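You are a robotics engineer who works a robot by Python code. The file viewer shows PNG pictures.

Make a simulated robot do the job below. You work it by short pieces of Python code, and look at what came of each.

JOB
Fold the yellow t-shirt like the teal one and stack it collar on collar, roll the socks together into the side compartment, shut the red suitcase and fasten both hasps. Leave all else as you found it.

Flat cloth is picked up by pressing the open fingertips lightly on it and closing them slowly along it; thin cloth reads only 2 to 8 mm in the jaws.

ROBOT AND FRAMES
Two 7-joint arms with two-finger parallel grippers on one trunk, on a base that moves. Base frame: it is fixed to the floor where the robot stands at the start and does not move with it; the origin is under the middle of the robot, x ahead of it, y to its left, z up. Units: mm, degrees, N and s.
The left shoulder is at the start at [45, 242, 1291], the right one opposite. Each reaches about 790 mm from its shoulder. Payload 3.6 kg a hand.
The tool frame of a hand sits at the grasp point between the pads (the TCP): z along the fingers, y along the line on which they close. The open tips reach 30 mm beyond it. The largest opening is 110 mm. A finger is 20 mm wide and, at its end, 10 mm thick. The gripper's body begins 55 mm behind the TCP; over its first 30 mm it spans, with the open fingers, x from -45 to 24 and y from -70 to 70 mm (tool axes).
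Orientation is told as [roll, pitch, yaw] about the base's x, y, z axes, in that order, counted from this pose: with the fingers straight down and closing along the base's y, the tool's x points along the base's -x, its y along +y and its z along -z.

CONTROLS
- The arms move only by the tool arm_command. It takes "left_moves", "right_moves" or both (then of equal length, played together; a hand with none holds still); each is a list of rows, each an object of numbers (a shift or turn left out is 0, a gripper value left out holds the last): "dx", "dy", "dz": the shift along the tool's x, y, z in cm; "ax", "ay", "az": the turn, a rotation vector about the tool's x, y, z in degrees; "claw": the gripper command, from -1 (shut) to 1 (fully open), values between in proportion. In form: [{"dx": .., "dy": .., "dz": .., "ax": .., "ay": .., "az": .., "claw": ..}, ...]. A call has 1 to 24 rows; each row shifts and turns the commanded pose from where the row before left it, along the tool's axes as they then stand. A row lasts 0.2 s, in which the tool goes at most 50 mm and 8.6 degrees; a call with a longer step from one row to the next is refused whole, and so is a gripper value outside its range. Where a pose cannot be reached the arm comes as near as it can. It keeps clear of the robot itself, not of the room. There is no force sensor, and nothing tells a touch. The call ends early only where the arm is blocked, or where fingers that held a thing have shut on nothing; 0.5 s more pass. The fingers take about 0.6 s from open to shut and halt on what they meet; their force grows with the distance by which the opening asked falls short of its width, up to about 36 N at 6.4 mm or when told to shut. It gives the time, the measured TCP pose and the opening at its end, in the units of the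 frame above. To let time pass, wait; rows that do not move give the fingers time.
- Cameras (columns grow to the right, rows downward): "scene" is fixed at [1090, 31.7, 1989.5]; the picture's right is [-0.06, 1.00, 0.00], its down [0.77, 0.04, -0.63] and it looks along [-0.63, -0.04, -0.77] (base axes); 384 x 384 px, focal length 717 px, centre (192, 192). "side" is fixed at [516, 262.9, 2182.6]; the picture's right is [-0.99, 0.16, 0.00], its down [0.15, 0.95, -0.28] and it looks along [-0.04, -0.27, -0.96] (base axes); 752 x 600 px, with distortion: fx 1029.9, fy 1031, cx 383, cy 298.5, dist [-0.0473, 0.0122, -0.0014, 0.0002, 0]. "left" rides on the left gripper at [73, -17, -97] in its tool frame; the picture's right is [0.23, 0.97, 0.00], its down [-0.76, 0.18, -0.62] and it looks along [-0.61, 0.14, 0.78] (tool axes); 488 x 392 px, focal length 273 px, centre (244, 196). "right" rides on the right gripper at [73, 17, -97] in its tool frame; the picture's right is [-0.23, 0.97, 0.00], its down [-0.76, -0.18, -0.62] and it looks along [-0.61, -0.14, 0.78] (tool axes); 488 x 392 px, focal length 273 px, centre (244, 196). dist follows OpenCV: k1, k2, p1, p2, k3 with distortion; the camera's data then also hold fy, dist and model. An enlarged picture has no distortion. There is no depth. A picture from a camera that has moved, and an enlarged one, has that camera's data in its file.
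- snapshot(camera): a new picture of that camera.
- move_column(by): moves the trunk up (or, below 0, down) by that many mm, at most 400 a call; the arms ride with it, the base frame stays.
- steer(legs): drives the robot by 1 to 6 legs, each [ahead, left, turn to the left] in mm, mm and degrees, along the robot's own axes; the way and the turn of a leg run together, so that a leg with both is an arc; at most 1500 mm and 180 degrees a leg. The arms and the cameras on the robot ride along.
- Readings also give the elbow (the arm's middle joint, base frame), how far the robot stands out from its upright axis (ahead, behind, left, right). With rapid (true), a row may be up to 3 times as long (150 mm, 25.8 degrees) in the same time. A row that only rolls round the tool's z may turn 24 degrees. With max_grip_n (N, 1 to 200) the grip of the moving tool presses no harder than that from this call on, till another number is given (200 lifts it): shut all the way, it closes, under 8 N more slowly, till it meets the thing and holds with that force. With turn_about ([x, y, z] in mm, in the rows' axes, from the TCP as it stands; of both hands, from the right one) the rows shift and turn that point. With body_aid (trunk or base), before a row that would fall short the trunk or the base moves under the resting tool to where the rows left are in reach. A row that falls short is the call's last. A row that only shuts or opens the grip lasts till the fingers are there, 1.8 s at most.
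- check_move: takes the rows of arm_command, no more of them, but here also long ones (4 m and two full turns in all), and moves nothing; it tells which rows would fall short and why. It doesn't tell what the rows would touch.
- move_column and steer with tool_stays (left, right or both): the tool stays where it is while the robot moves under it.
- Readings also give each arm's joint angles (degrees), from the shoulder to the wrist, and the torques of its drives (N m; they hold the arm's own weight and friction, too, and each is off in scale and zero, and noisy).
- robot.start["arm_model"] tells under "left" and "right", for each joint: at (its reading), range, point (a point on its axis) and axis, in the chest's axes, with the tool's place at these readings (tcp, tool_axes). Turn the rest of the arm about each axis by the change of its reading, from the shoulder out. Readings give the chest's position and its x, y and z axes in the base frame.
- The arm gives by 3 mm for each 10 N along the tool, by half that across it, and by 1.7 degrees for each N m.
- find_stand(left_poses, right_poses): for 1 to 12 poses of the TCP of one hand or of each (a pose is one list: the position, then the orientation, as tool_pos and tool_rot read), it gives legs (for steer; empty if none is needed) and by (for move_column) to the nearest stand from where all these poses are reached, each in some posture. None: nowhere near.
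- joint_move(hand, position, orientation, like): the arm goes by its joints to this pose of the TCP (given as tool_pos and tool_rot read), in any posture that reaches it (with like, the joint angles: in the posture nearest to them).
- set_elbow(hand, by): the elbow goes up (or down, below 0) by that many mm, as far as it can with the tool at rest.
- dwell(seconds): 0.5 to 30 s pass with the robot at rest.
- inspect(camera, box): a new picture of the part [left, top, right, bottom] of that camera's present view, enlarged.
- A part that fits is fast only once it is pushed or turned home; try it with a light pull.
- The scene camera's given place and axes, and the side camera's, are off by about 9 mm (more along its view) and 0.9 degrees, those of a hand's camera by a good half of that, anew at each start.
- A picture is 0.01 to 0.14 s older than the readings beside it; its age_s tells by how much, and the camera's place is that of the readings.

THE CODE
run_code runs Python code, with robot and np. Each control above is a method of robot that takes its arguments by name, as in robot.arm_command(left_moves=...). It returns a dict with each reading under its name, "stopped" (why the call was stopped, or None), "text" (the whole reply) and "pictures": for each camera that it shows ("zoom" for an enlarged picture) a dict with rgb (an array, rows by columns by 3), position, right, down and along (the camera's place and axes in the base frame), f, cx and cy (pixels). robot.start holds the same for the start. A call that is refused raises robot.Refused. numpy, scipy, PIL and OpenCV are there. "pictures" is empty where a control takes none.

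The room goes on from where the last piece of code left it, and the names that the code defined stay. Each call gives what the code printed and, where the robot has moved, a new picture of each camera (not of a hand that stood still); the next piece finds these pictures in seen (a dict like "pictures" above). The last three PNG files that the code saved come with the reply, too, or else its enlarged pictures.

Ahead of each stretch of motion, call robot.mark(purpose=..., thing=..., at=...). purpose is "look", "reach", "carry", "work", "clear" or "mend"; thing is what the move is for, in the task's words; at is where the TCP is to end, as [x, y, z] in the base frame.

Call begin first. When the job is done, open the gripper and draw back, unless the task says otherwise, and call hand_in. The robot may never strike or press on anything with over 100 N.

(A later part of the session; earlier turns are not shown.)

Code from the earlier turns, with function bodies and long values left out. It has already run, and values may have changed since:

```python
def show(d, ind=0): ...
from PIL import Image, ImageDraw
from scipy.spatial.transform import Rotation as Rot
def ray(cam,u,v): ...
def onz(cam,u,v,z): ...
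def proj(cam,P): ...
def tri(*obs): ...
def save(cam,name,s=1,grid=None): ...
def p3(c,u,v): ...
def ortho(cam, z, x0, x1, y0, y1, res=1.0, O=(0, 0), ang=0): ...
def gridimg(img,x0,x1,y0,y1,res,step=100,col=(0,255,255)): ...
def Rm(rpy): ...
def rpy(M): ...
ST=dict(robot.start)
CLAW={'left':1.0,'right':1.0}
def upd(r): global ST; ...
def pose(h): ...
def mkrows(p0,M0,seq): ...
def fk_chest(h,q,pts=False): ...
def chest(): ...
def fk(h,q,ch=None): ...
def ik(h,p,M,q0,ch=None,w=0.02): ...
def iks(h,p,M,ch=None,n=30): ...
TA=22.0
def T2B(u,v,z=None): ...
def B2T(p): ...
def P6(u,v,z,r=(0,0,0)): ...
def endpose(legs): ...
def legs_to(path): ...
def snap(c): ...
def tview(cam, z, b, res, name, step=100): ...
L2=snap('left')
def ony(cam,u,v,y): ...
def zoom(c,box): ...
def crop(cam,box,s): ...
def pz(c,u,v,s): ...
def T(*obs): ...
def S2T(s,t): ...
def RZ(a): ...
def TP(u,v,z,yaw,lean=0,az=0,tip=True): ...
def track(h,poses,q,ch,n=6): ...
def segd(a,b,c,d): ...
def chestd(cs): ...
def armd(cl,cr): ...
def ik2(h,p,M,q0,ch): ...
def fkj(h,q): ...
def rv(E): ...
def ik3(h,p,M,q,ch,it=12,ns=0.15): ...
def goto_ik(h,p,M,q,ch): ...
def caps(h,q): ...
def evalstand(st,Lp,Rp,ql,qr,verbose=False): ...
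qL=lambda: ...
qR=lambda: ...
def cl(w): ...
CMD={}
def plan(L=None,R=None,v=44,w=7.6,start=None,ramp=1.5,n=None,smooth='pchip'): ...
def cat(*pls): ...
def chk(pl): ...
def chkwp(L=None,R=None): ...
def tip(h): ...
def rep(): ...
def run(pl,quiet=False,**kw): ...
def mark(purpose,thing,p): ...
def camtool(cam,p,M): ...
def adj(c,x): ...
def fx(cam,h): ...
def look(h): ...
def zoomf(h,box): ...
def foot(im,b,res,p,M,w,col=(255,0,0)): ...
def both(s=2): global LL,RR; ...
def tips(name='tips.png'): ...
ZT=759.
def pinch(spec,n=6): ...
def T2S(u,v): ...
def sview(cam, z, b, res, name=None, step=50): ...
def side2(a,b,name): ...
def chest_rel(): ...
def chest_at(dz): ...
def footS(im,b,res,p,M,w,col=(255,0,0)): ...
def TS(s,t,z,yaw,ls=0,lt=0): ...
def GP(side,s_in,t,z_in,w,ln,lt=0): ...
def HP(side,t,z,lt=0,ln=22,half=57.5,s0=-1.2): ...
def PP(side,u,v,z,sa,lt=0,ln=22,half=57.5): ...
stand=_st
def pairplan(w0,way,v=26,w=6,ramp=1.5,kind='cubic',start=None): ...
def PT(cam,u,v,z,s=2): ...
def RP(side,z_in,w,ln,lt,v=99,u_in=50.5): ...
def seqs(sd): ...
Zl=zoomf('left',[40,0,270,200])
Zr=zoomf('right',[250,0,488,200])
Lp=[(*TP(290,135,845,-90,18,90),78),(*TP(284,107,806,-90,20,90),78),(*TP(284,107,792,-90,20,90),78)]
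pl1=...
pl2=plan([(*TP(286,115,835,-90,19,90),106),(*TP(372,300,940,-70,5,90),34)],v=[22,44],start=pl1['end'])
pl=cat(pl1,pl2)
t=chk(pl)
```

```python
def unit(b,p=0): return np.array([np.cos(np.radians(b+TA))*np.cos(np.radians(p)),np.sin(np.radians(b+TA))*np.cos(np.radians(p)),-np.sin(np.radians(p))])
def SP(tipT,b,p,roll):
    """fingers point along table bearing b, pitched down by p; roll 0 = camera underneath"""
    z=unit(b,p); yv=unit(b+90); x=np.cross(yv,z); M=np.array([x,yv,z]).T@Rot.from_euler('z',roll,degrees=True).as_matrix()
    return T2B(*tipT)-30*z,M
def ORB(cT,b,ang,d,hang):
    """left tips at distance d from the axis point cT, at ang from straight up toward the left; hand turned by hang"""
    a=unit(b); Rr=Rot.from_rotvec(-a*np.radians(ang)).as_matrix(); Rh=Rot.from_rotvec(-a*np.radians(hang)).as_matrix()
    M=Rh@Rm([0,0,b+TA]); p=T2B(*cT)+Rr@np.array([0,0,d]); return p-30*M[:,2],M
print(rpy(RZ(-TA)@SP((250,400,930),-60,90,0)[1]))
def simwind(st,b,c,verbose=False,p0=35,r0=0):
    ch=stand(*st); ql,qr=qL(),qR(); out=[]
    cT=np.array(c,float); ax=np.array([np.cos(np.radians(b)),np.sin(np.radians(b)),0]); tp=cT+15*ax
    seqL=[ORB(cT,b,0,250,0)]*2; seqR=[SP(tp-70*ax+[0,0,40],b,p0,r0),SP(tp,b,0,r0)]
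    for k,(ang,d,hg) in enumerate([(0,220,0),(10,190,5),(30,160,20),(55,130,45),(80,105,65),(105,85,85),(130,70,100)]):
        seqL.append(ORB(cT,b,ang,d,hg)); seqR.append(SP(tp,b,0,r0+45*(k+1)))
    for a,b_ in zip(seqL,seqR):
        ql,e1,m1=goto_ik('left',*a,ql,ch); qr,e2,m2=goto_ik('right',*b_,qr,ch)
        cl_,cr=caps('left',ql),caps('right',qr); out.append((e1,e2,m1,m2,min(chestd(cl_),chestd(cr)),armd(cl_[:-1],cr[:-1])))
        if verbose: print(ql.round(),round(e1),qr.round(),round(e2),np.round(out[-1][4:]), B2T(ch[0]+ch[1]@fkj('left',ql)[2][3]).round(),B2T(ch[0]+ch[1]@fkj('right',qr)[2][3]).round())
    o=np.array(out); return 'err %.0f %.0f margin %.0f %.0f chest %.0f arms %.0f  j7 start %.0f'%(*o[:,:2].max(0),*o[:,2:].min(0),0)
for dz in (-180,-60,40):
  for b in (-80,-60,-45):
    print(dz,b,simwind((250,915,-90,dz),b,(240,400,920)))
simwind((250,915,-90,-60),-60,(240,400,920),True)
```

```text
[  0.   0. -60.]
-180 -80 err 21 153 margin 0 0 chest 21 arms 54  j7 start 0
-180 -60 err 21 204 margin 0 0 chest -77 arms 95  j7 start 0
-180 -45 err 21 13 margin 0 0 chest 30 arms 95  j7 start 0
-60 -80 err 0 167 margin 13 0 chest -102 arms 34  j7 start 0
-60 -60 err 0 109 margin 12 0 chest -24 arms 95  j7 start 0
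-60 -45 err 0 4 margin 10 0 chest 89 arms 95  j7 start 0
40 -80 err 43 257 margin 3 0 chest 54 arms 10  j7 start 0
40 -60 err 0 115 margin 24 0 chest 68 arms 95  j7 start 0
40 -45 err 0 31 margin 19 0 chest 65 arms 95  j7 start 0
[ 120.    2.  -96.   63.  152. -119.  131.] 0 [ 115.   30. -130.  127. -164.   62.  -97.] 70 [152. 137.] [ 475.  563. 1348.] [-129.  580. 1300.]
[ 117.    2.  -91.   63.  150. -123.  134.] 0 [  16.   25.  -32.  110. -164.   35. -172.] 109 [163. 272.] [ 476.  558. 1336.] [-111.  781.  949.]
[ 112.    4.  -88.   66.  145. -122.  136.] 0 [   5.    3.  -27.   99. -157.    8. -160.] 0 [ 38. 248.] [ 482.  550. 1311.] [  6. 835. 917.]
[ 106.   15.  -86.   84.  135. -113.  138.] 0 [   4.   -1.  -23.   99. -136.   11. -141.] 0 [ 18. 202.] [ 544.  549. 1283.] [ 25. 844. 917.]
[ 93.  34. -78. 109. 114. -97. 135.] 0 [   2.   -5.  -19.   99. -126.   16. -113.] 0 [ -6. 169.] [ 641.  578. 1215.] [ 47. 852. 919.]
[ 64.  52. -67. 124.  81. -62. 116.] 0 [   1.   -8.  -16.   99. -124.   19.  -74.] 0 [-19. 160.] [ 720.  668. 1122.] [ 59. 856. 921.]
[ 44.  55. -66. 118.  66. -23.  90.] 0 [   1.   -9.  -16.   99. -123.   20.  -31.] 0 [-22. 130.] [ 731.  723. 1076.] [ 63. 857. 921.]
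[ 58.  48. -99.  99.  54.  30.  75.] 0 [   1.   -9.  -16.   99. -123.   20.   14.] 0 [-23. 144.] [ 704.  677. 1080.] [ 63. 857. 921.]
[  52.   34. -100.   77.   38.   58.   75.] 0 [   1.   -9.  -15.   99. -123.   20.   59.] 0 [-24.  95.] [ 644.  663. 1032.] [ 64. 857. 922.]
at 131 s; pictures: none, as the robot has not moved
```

```python
def rightscan(st,b,tp,pitch0=30):
    ch=stand(*st); qr=qR(); tp=np.array(tp,float); ax=np.array([np.cos(np.radians(b)),np.sin(np.radians(b)),0])
    qr,e,m=goto_ik('right',*TP(130,555,900,-118),qr,ch); res=[]
    for r0 in (0,):
        q=qr
        for P_ in (SP(tp-90*ax+[0,0,50],(b-118)/2,60,r0),SP(tp-70*ax+[0,0,40],b,pitch0,r0),SP(tp,b,pitch0,r0),SP(tp,b,0,r0)):
            q,e,m=goto_ik('right',*P_,q,ch); res.append((q.round(),round(e)))
    return res
for dz in (-180,-60):
  for b in (-45,-30,-15,0,15):
    rs=rightscan((250,915,-90,dz),b,(270,450,930)); print(dz,b,*rs[2],'|',*rs[3])
```

```text
-180 -45 [  82.   42.  -81.  135. -164.   70. -143.] 36 | [  24.   31.  -43.  128. -164.   23. -172.] 34
-180 -30 [  93.   43.  -94.  132. -158.   46. -140.] 0 | [  37.   39.  -54.  127. -162.   17. -163.] 0
-180 -15 [ 115.   40. -118.  124. -131.   12. -146.] 0 | [  70.   48.  -86.  117. -143.  -10. -152.] 0
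-180 0 [ 129.   29. -137.  113. -142.  -21. -117.] 0 | [  96.   41. -115.  105. -134.  -39. -135.] 0
-180 15 [ 128.   23. -139.  100. -147.  -45. -105.] 0 | [ 101.   32. -122.   91. -137.  -63. -115.] 0
-60 -45 [  27.   28.  -47.  117. -164.   56. -172.] 61 | [  14.   25.  -46.  105. -164.    0. -172.] 14
-60 -30 [  61.   39.  -85.  114. -160.   34. -155.] 0 | [  33.   35.  -65.  101. -154.   -9. -163.] 0
-60 -15 [  90.   35. -118.  106. -139.    2. -147.] 0 | [  61.   37.  -97.   92. -139.  -33. -150.] 0
-60 0 [ 102.   24. -136.   94. -142.  -27. -126.] 0 | [  76.   29. -117.   78. -133.  -57. -131.] 0
-60 15 [ 102.   17. -139.   80. -148.  -50. -112.] 0 | [  77.   20. -120.   59. -136.  -81. -111.] 0
at 131 s; pictures: none, as the robot has not moved
```

```python
legs=legs_to([(255,920,-90)]); print(legs)
mark('reach','socks',T2B(340,415,970))
r=upd(robot.steer(legs=legs)); print(endpose([]),r['stopped'],r['text'].split('\n')[-1][:80]); CMD.clear(); rep()
both(); b1=(30,430,290,640); side2(tview(LL,ZT+5,b1,0.55,None,50),tview(RR,ZT+5,b1,0.55,None,50),'s.png')
tview(fx(L2,'left'),ZT+5,b1,0.55,'a.png',50)
```

```text
[[-116.2, -29.9, 0.2]]
(array([256.2, 917.3]), -89.6) None chest axes: [[0.3666, -0.9038, -0.2207], [0.9267, 0.3759, 0.0], [0.083, -0.2045,
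left tip [342.7 416.1 939.8] rot [ -1.6  -4.5 -69.7] w 33.8 q [ 120   27 -103  104  129  -97  125] err None
right tip [141.2 395.8 949.5] rot [   2.    -7.8 -105.1] w 37.9 q [ 122   30 -104  104 -112   96 -122] err None
at 133 s; pictures: scene, right, left, side, both.png, s.png, a.png
```

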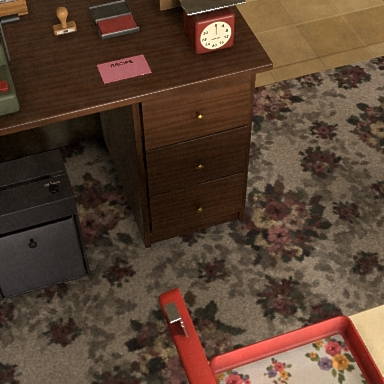

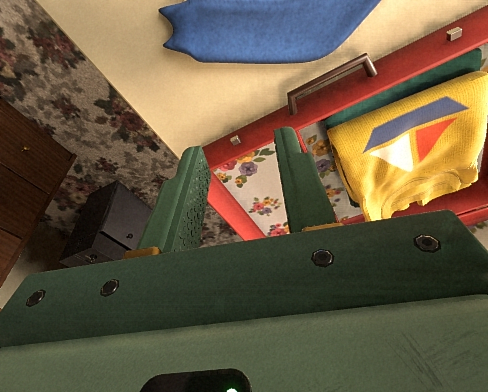

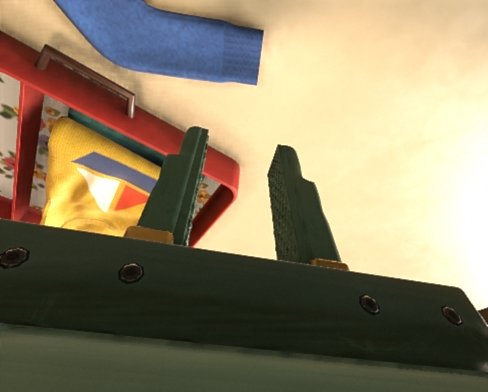

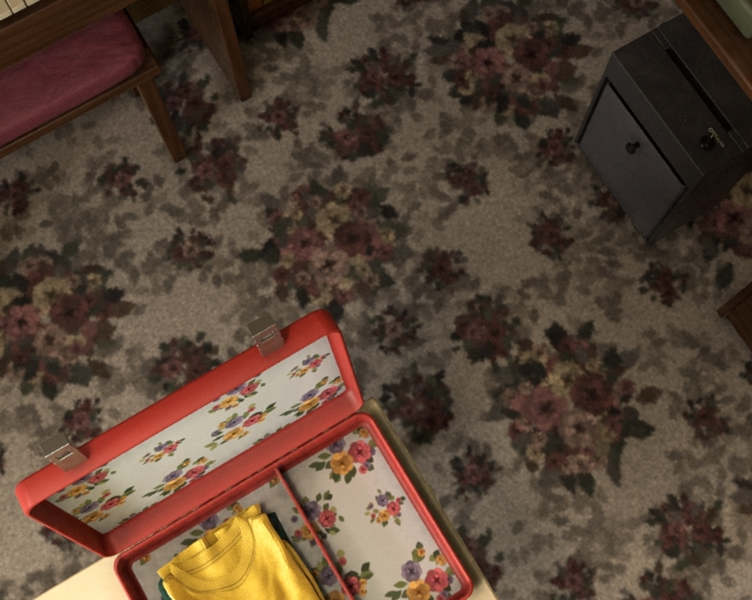

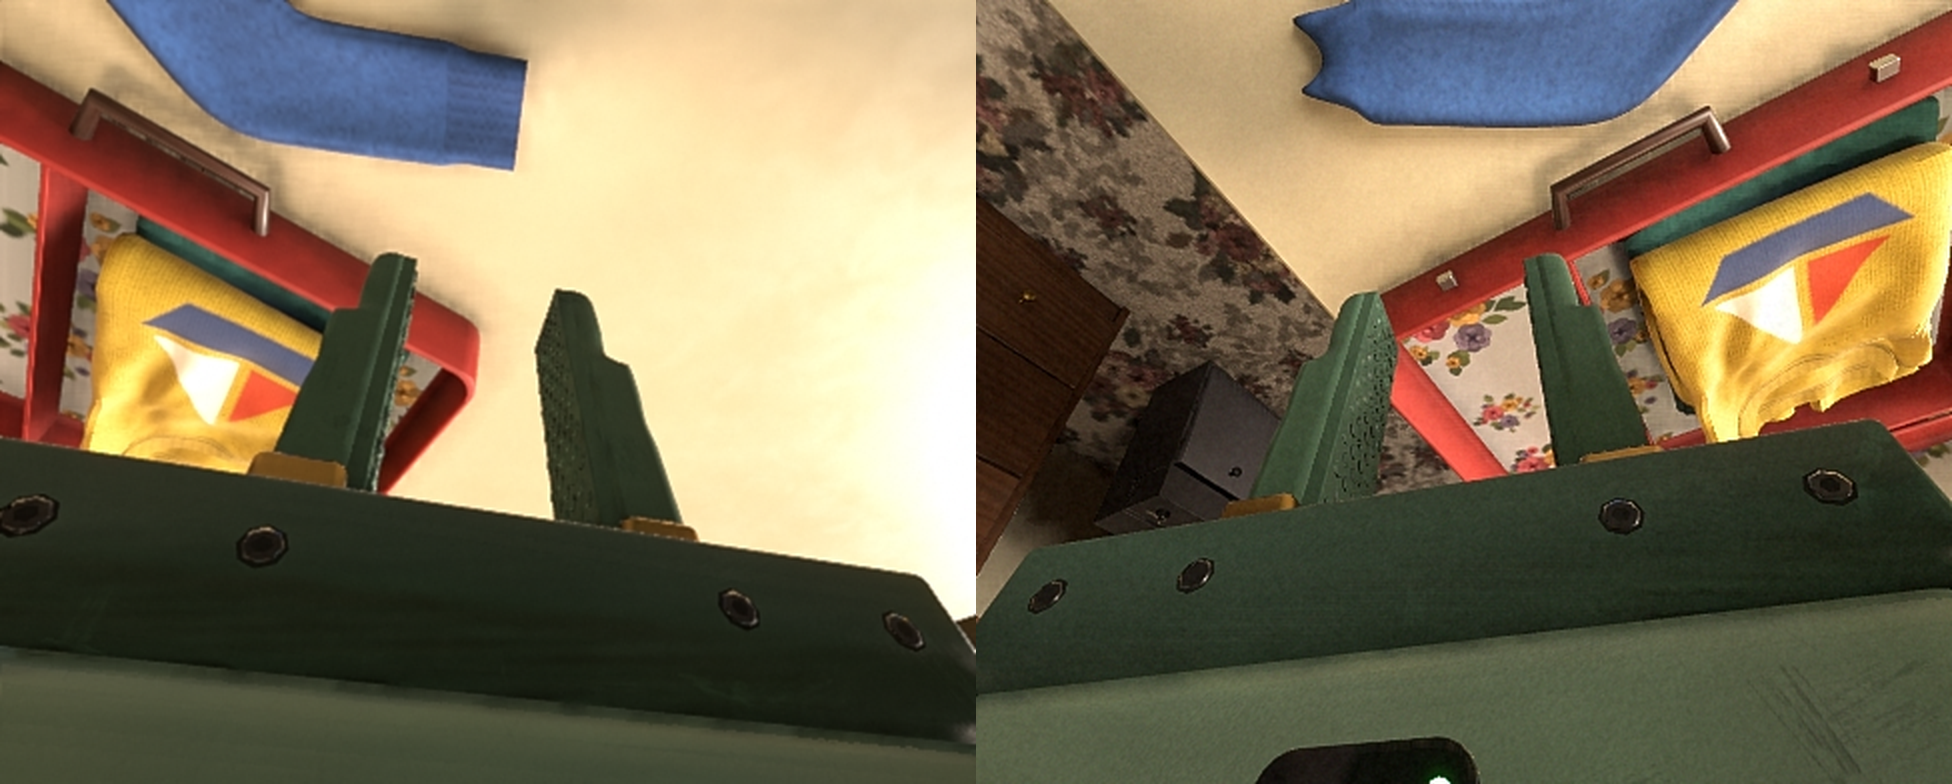

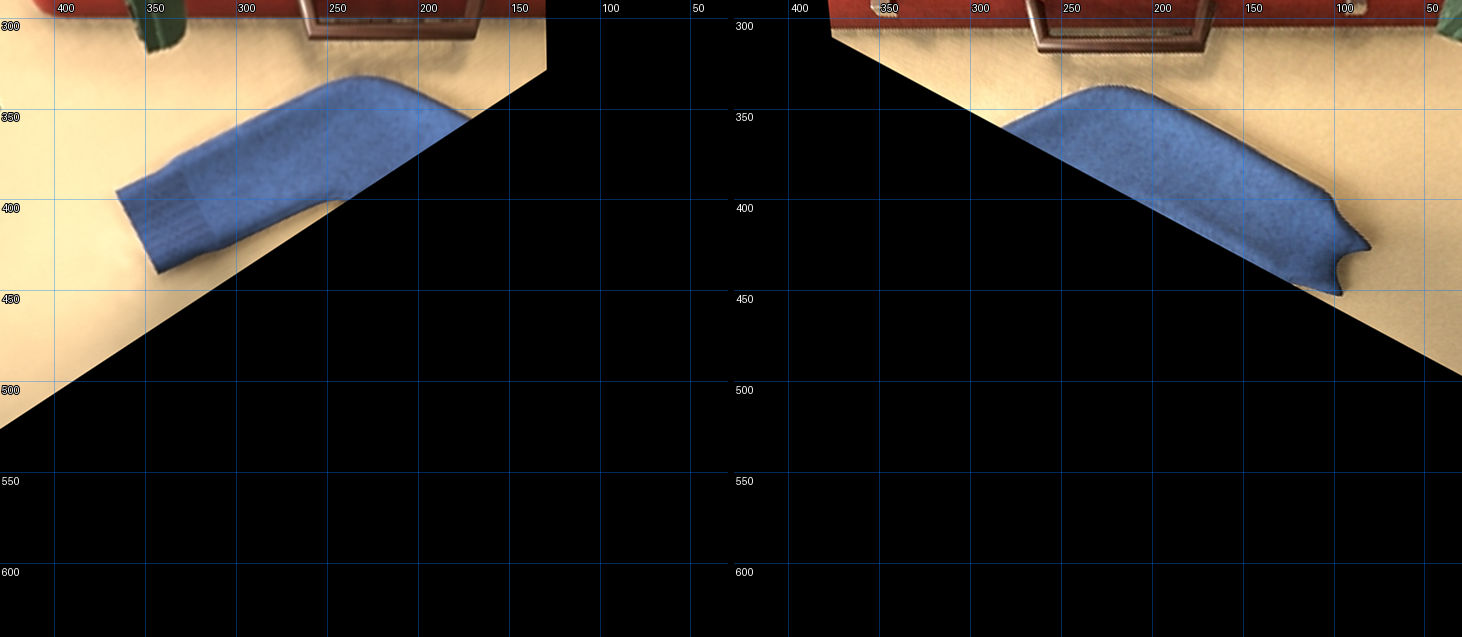

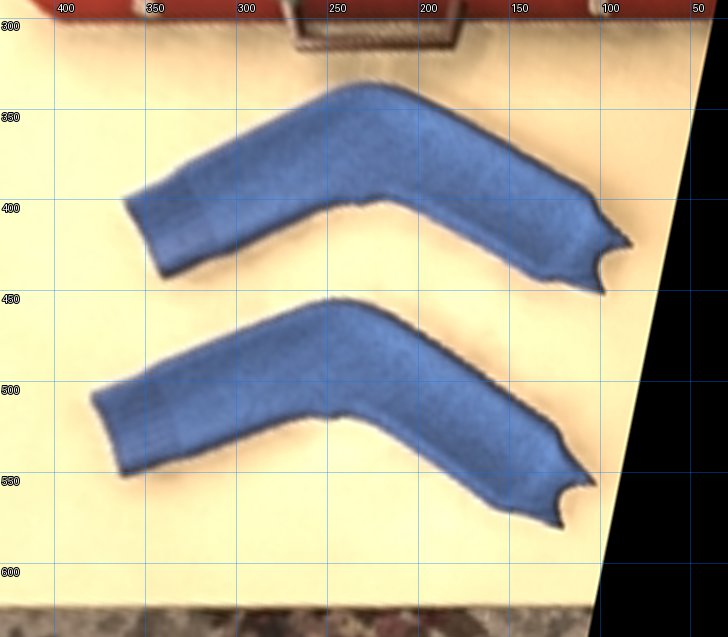

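```python
Lp=[(*TP(338,411,885,-155,2,90),33),(*TP(332.5,407.5,795,-244),33)]
Rp=[(*TP(130,410,870,-112,4,90),35),(*TP(122,422,795,-118),33)]
pl=plan(Lp,Rp,w=8.3); t=chk(pl)
def footT(im,b,res,h):
    foot(im,b,res,*pose(h),ST[h+'_gripper_width']); return im
if 'every row' in t:
    mark('reach','socks',Lp[-1][0]); r=run(pl); both()
    b1=(250,420,340,600); b2=(50,220,340,600)
    side2(footT(tview(LL,ZT+6,b1,0.35,None,20),b1,0.35,'left'),footT(tview(RR,ZT+6,b2,0.35,None,20),b2,0.35,'right'),'s.png')
```

```text
23 rows: every row is in reach
!! None ["left joints allow a turn about the tool's z of: [130.0, -230.0]", "right joints allow a turn about the tool's z of: [300.0, -70.0]"]
left tip [332.4 408.3 795.4] rot [  0.   0. 116.] w 33.8 q [  80   23  -77   94  108 -117  -47] err [-0.4  0.7  0.4]
right tip [122.5 423.  795.2] rot [  -0.1   -0.1 -118. ] w 32.0 q [ 104   32 -109  103 -118   86 -105] err [0.2 1.1 0.2]
at 138 s; pictures: scene, right, left, side, both.png, s.png
```

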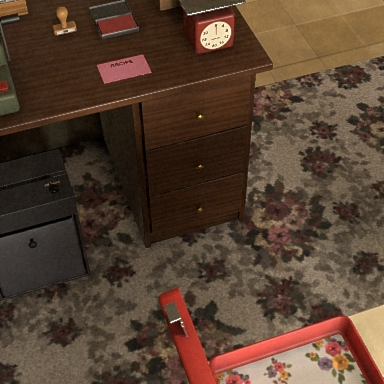

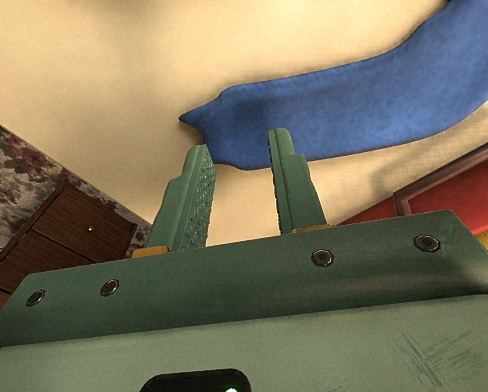

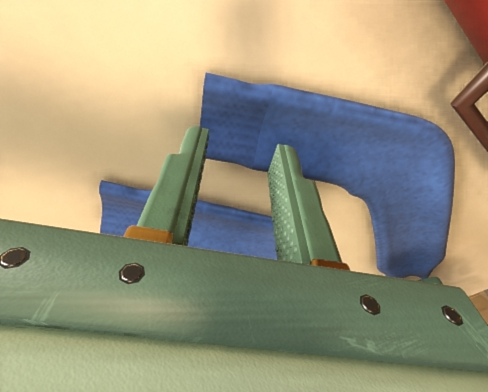

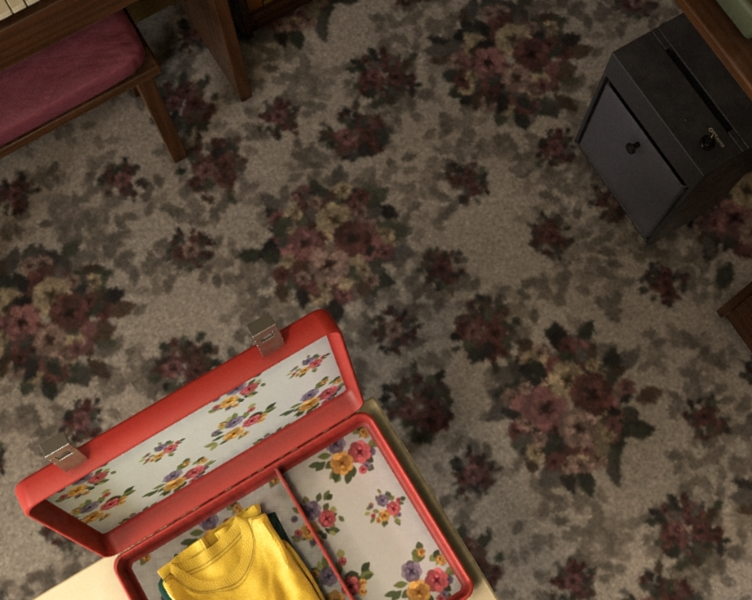

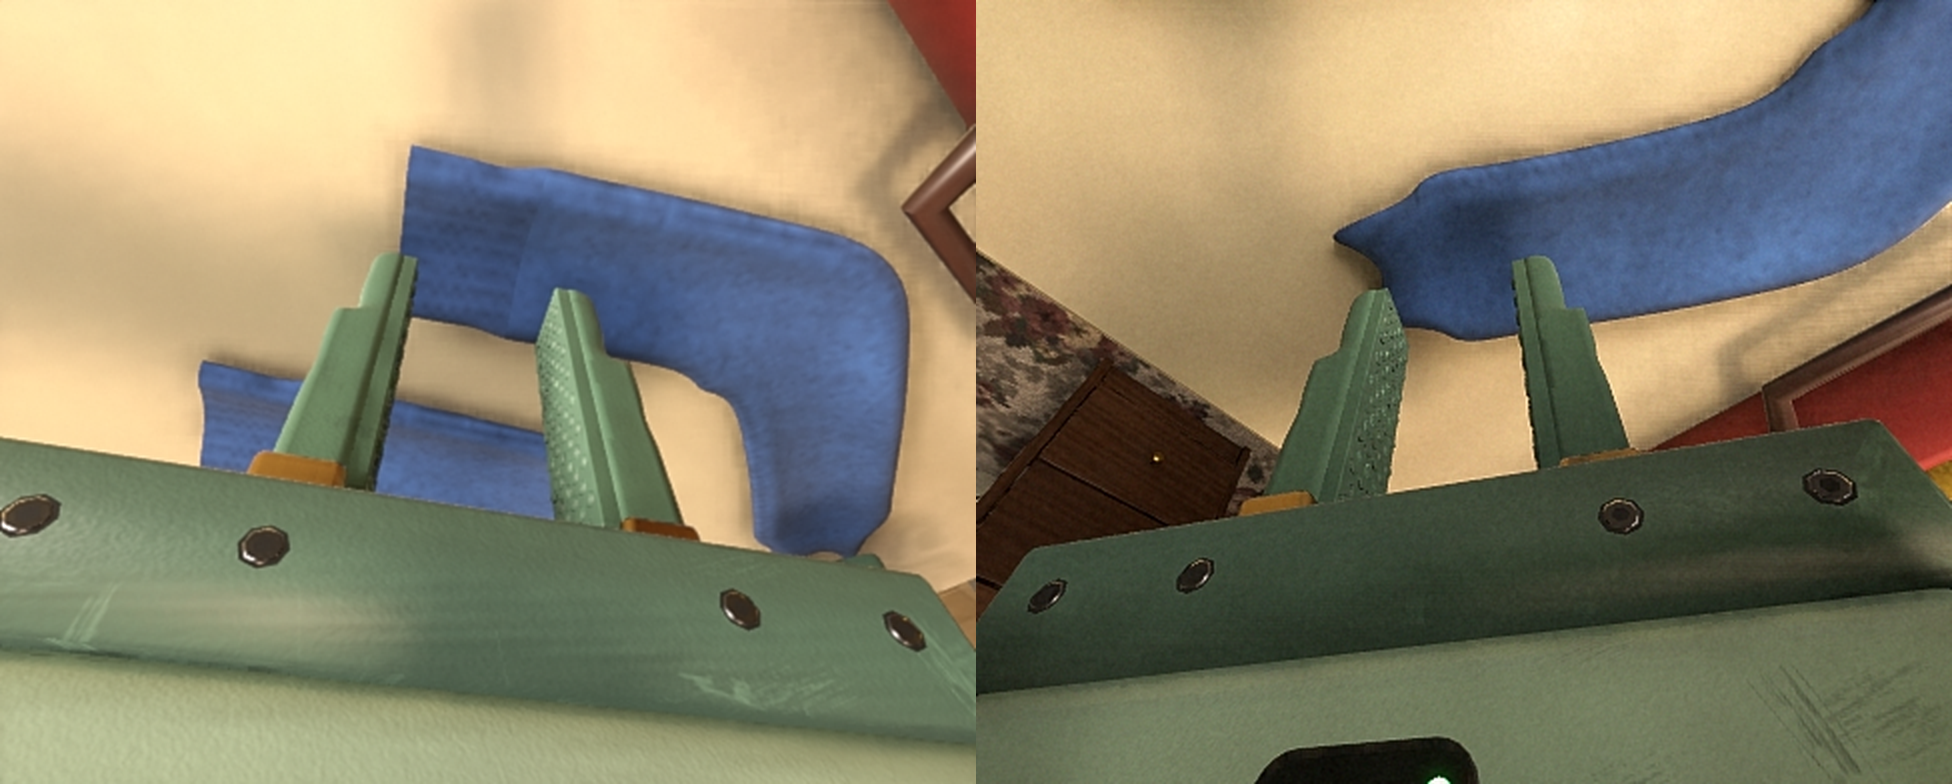

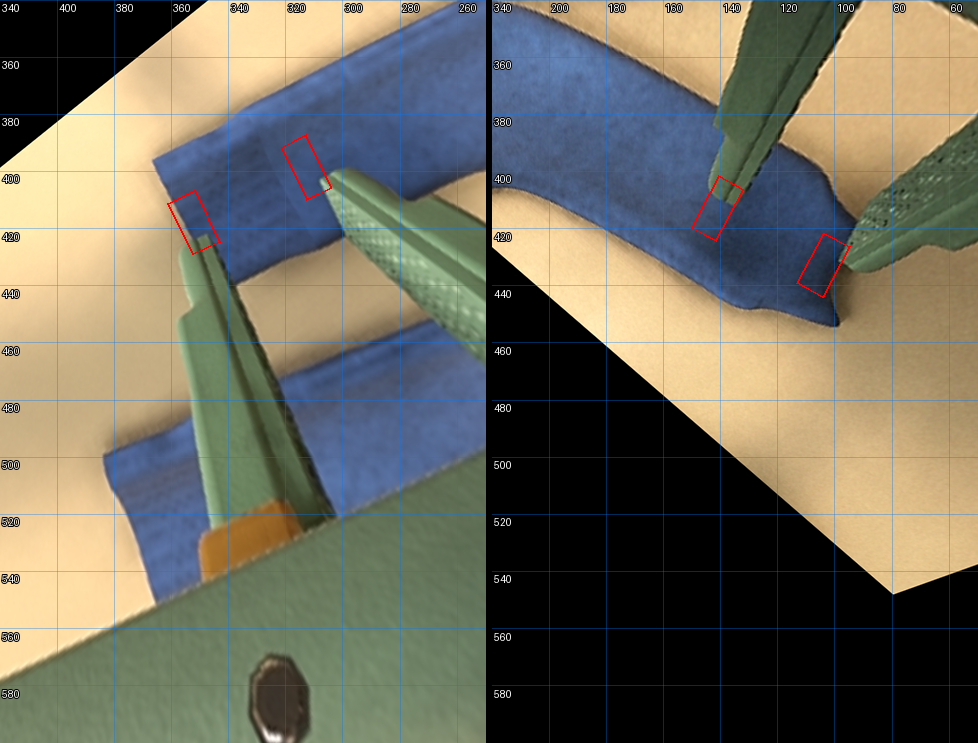

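```python
rep()
both()
c=snap('side'); save(c,'side.png',1.5)
```

```text
left tip [332.4 408.3 795.4] rot [  0.   0. 116.] w 33.8 q [  80   23  -77   94  108 -117  -47] err [-0.4  0.7  0.4]
right tip [122.5 423.  795.2] rot [  -0.1   -0.1 -118. ] w 32.0 q [ 104   32 -109  103 -118   86 -105] err [0.2 1.1 0.2]
at 138 s; pictures: both.png, side.png
```

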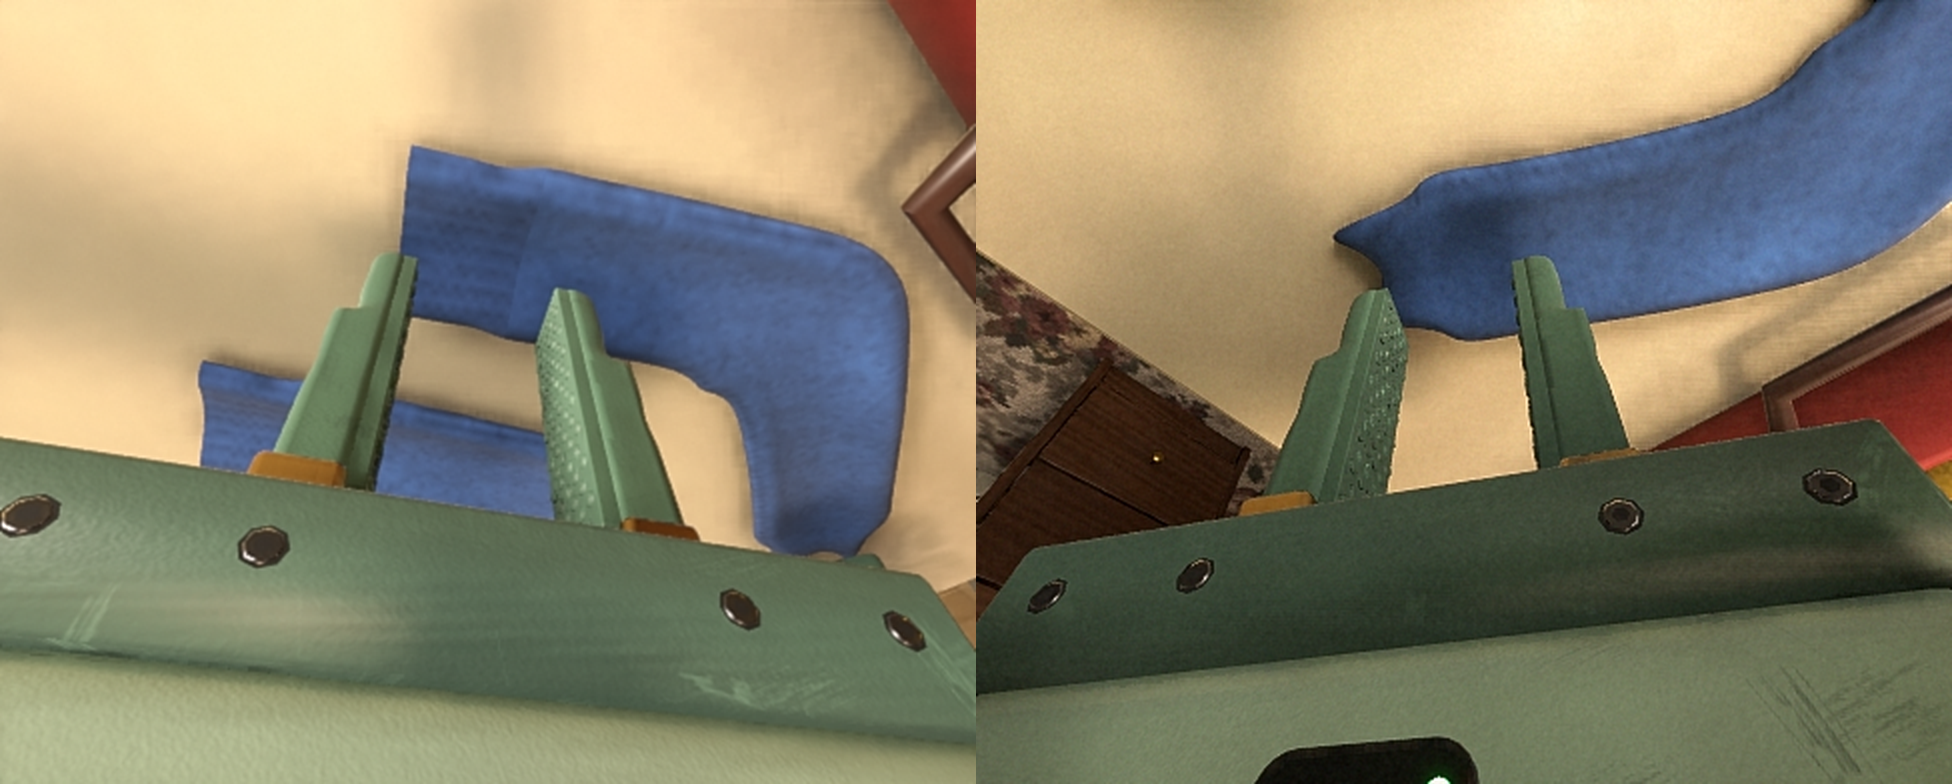

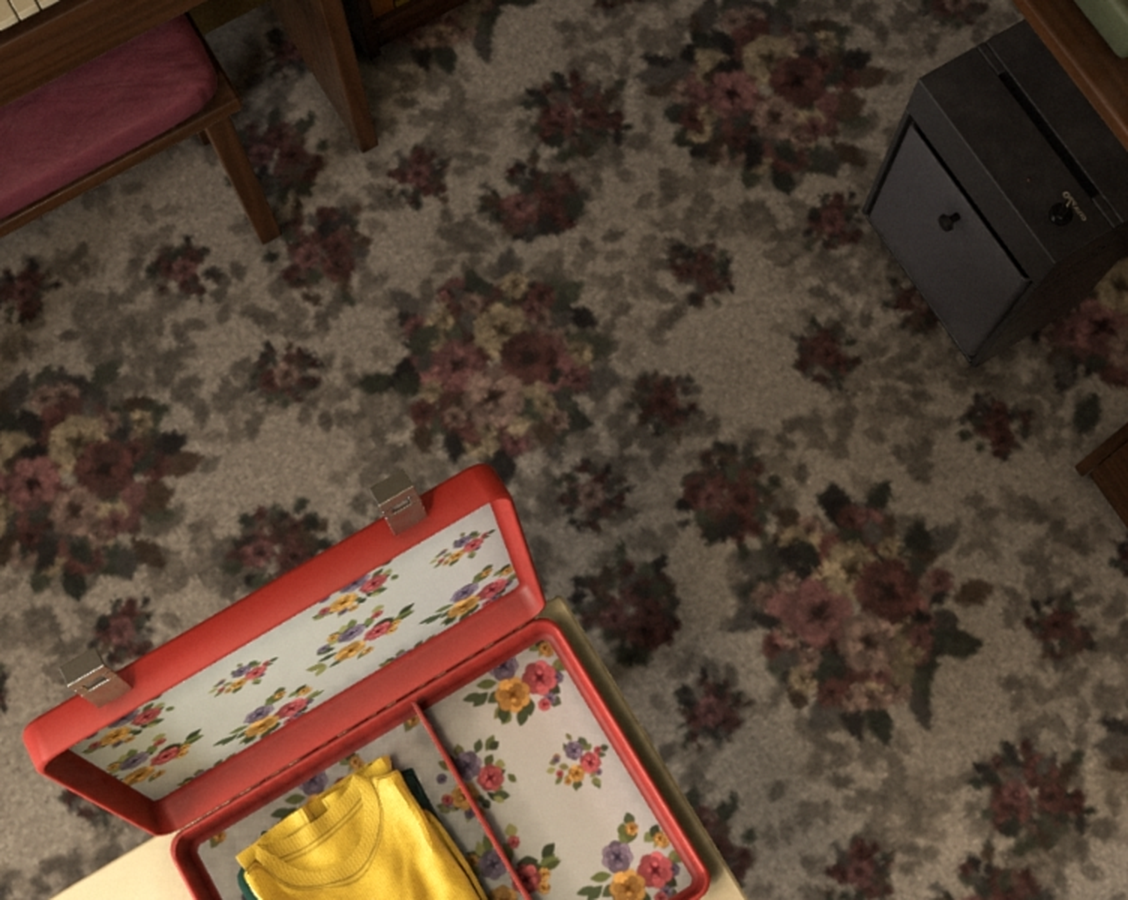

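```python
def dirT(b): return np.array([np.cos(np.radians(b)),np.sin(np.radians(b))])
l=np.array([332.4,408.3])-2.5*dirT(26); r=np.array([122.5,423.])-2.5*dirT(152)
Lp=[TP(l[0],l[1],768,116),TP(l[0],l[1],759,116)]
Rp=[TP(r[0],r[1],768,-118),TP(r[0],r[1],759,-118)]
pl=plan(Lp,Rp,v=[20,5],start=CMD)
chk(pl)
mark('reach','socks',Lp[-1][0])
run(pl); both()
```

```text
5 rows: every row is in reach
!! None ["left joints allow a turn about the tool's z of: [120.0, -230.0]", "right joints allow a turn about the tool's z of: [300.0, -70.0]"]
left tip [330.  407.3 760.8] rot [ -0.1   0.  116. ] w 33.2 q [  76   21  -77   91  102 -114  -50] err [-0.2 -0.   1.8]
right tip [125.3 422.4 760.4] rot [   0.    -0.2 -118. ] w 32.0 q [ 100   30 -110  100 -120   82 -104] err [0.4 0.9 1.4]
at 140 s; pictures: scene, right, left, side, both.png
```

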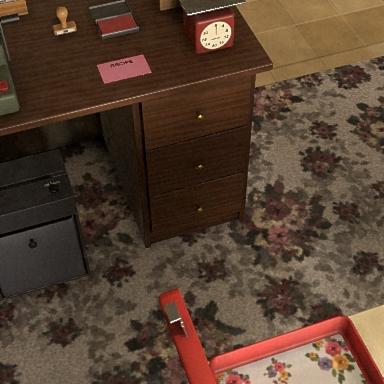

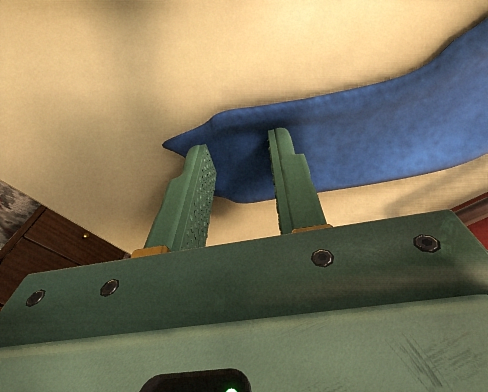

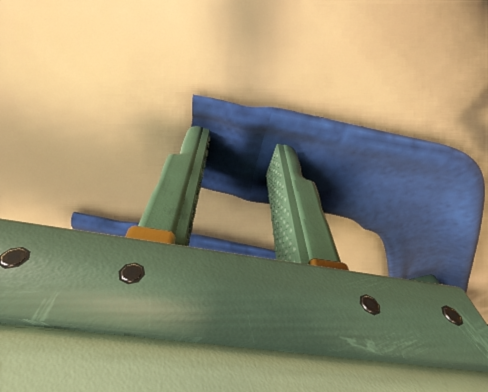

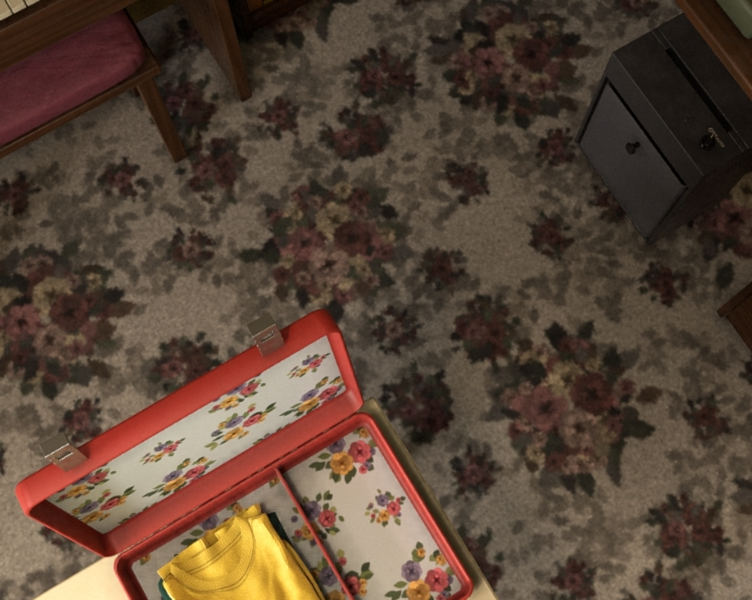

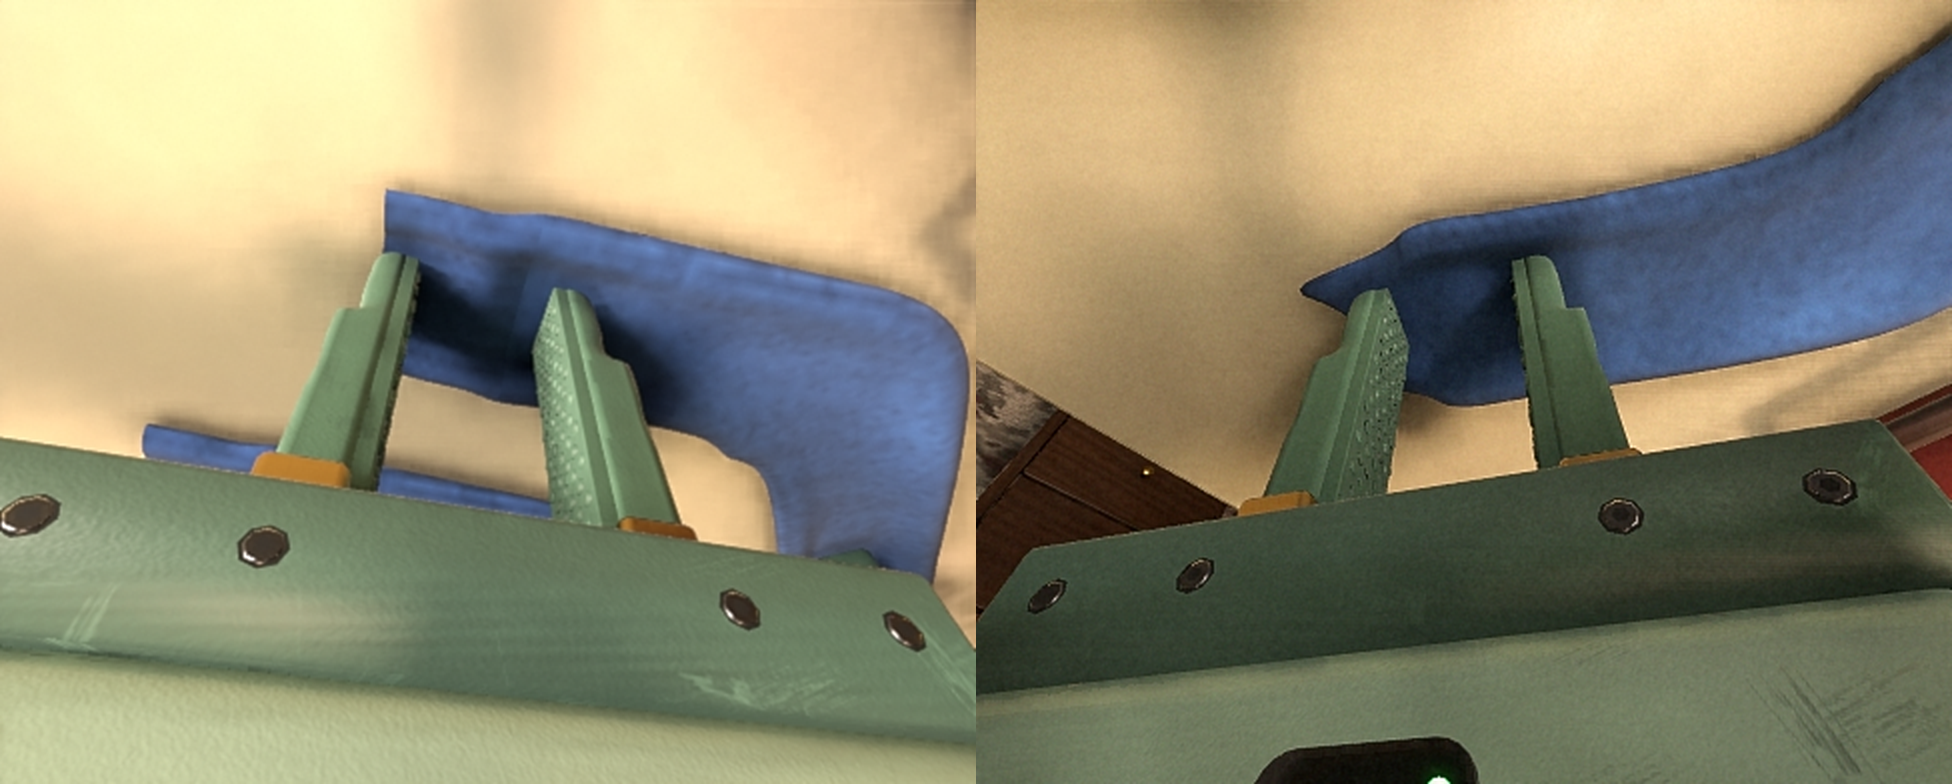

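```python
pl=pinch({'left':(34,13),'right':(32,13)})
for h in pl['rows']:
    pl['rows'][h][0]['dz']=0.08
    p,M=pl['end'][h]; pl['end'][h]=(p+M[:,2]*0.8,M)
mark('reach','socks',pl['end']['left'][0])
run(pl); both()
```

```text
!! None ["left joints allow a turn about the tool's z of: [120.0, -230.0]", "right joints allow a turn about the tool's z of: [300.0, -70.0]"]
left tip [318.3 402.2 760.8] rot [  0.2  -0.1 115.9] w 3.2 q [  76   19  -77   88  102 -113  -51] err [-0.3  0.6  2.6]
right tip [136.7 416.2 760.1] rot [   0.    -0.2 -118.1] w 3.6 q [  99   28 -110   97 -120   82 -104] err [0.4 0.7 1.9]
at 141 s; pictures: scene, right, left, side, both.png
```

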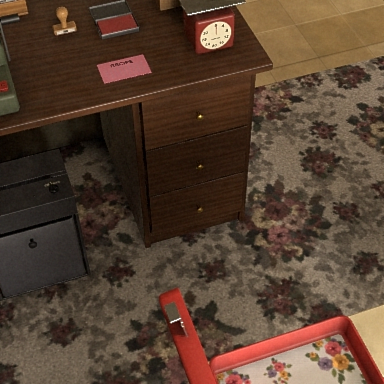

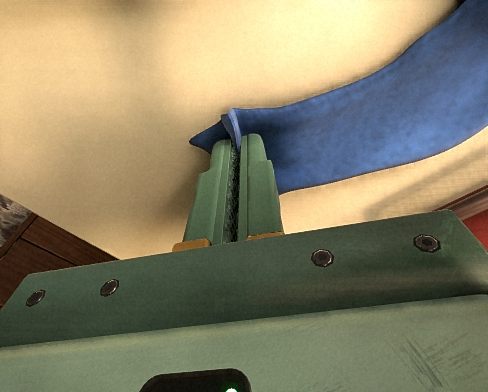

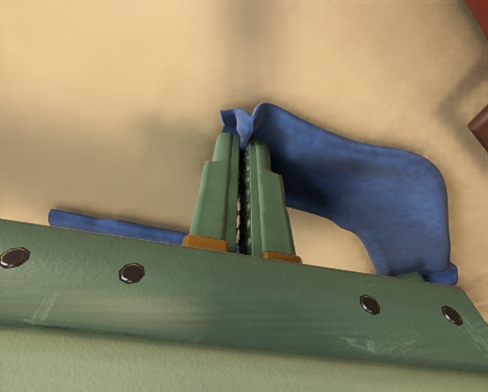

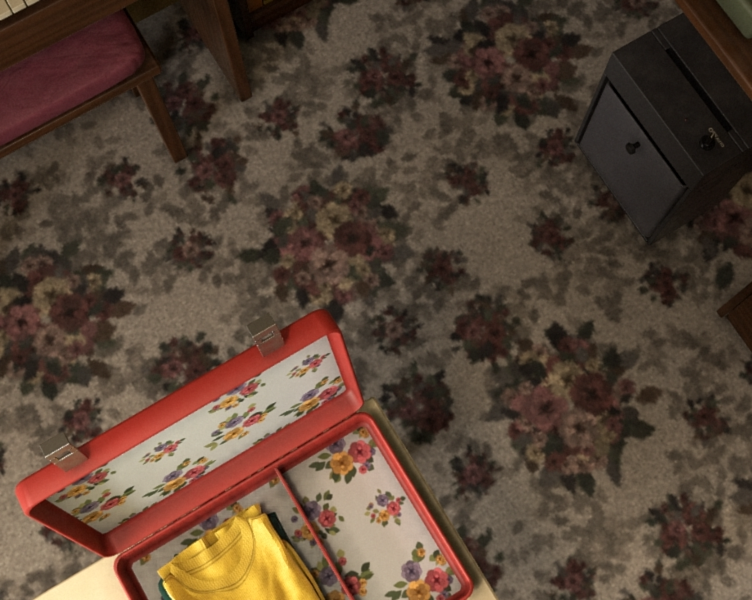

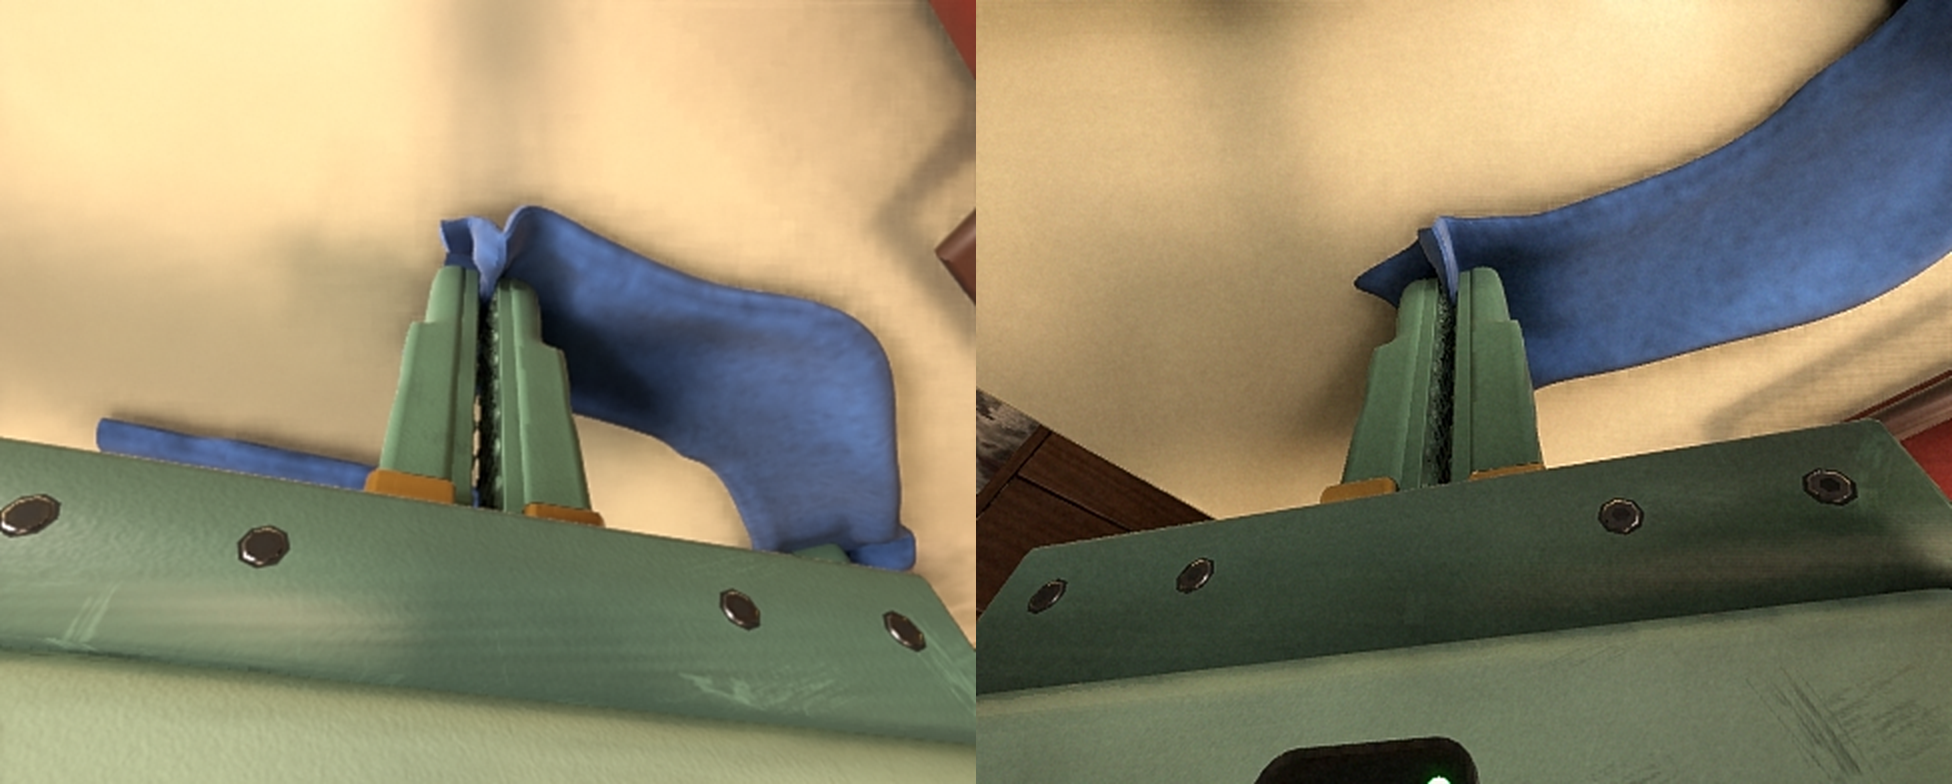

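```python
Lp=[TP(319,404,790,116),TP(323,430,835,114),TP(327,458,840,112)]
Rp=[TP(137,418,790,-118),TP(141,448,835,-120),TP(146,481,840,-122)]
pl=plan(Lp,Rp,v=[20,28,20],start=CMD)
chk(pl)
mark('carry','socks',Lp[-1][0])
run(pl); both()
```

```text
7 rows: every row is in reach
!! None ["left joints allow a turn about the tool's z of: [160.0, -250.0]", "right joints allow a turn about the tool's z of: [290.0, -80.0]"]
left tip [327.4 458.8 840.2] rot [ -0.1   0.  112.1] w 3.2 q [  86   26  -80  108  117 -120  -37] err [-0.   0.9  0.2]
right tip [146.2 481.5 840.1] rot [   0.4   -0.1 -121.7] w 3.6 q [ 108   32 -106  117 -119   91  -91] err [-0.2  0.6  0.1]
at 143 s; pictures: scene, right, left, side, both.png
```

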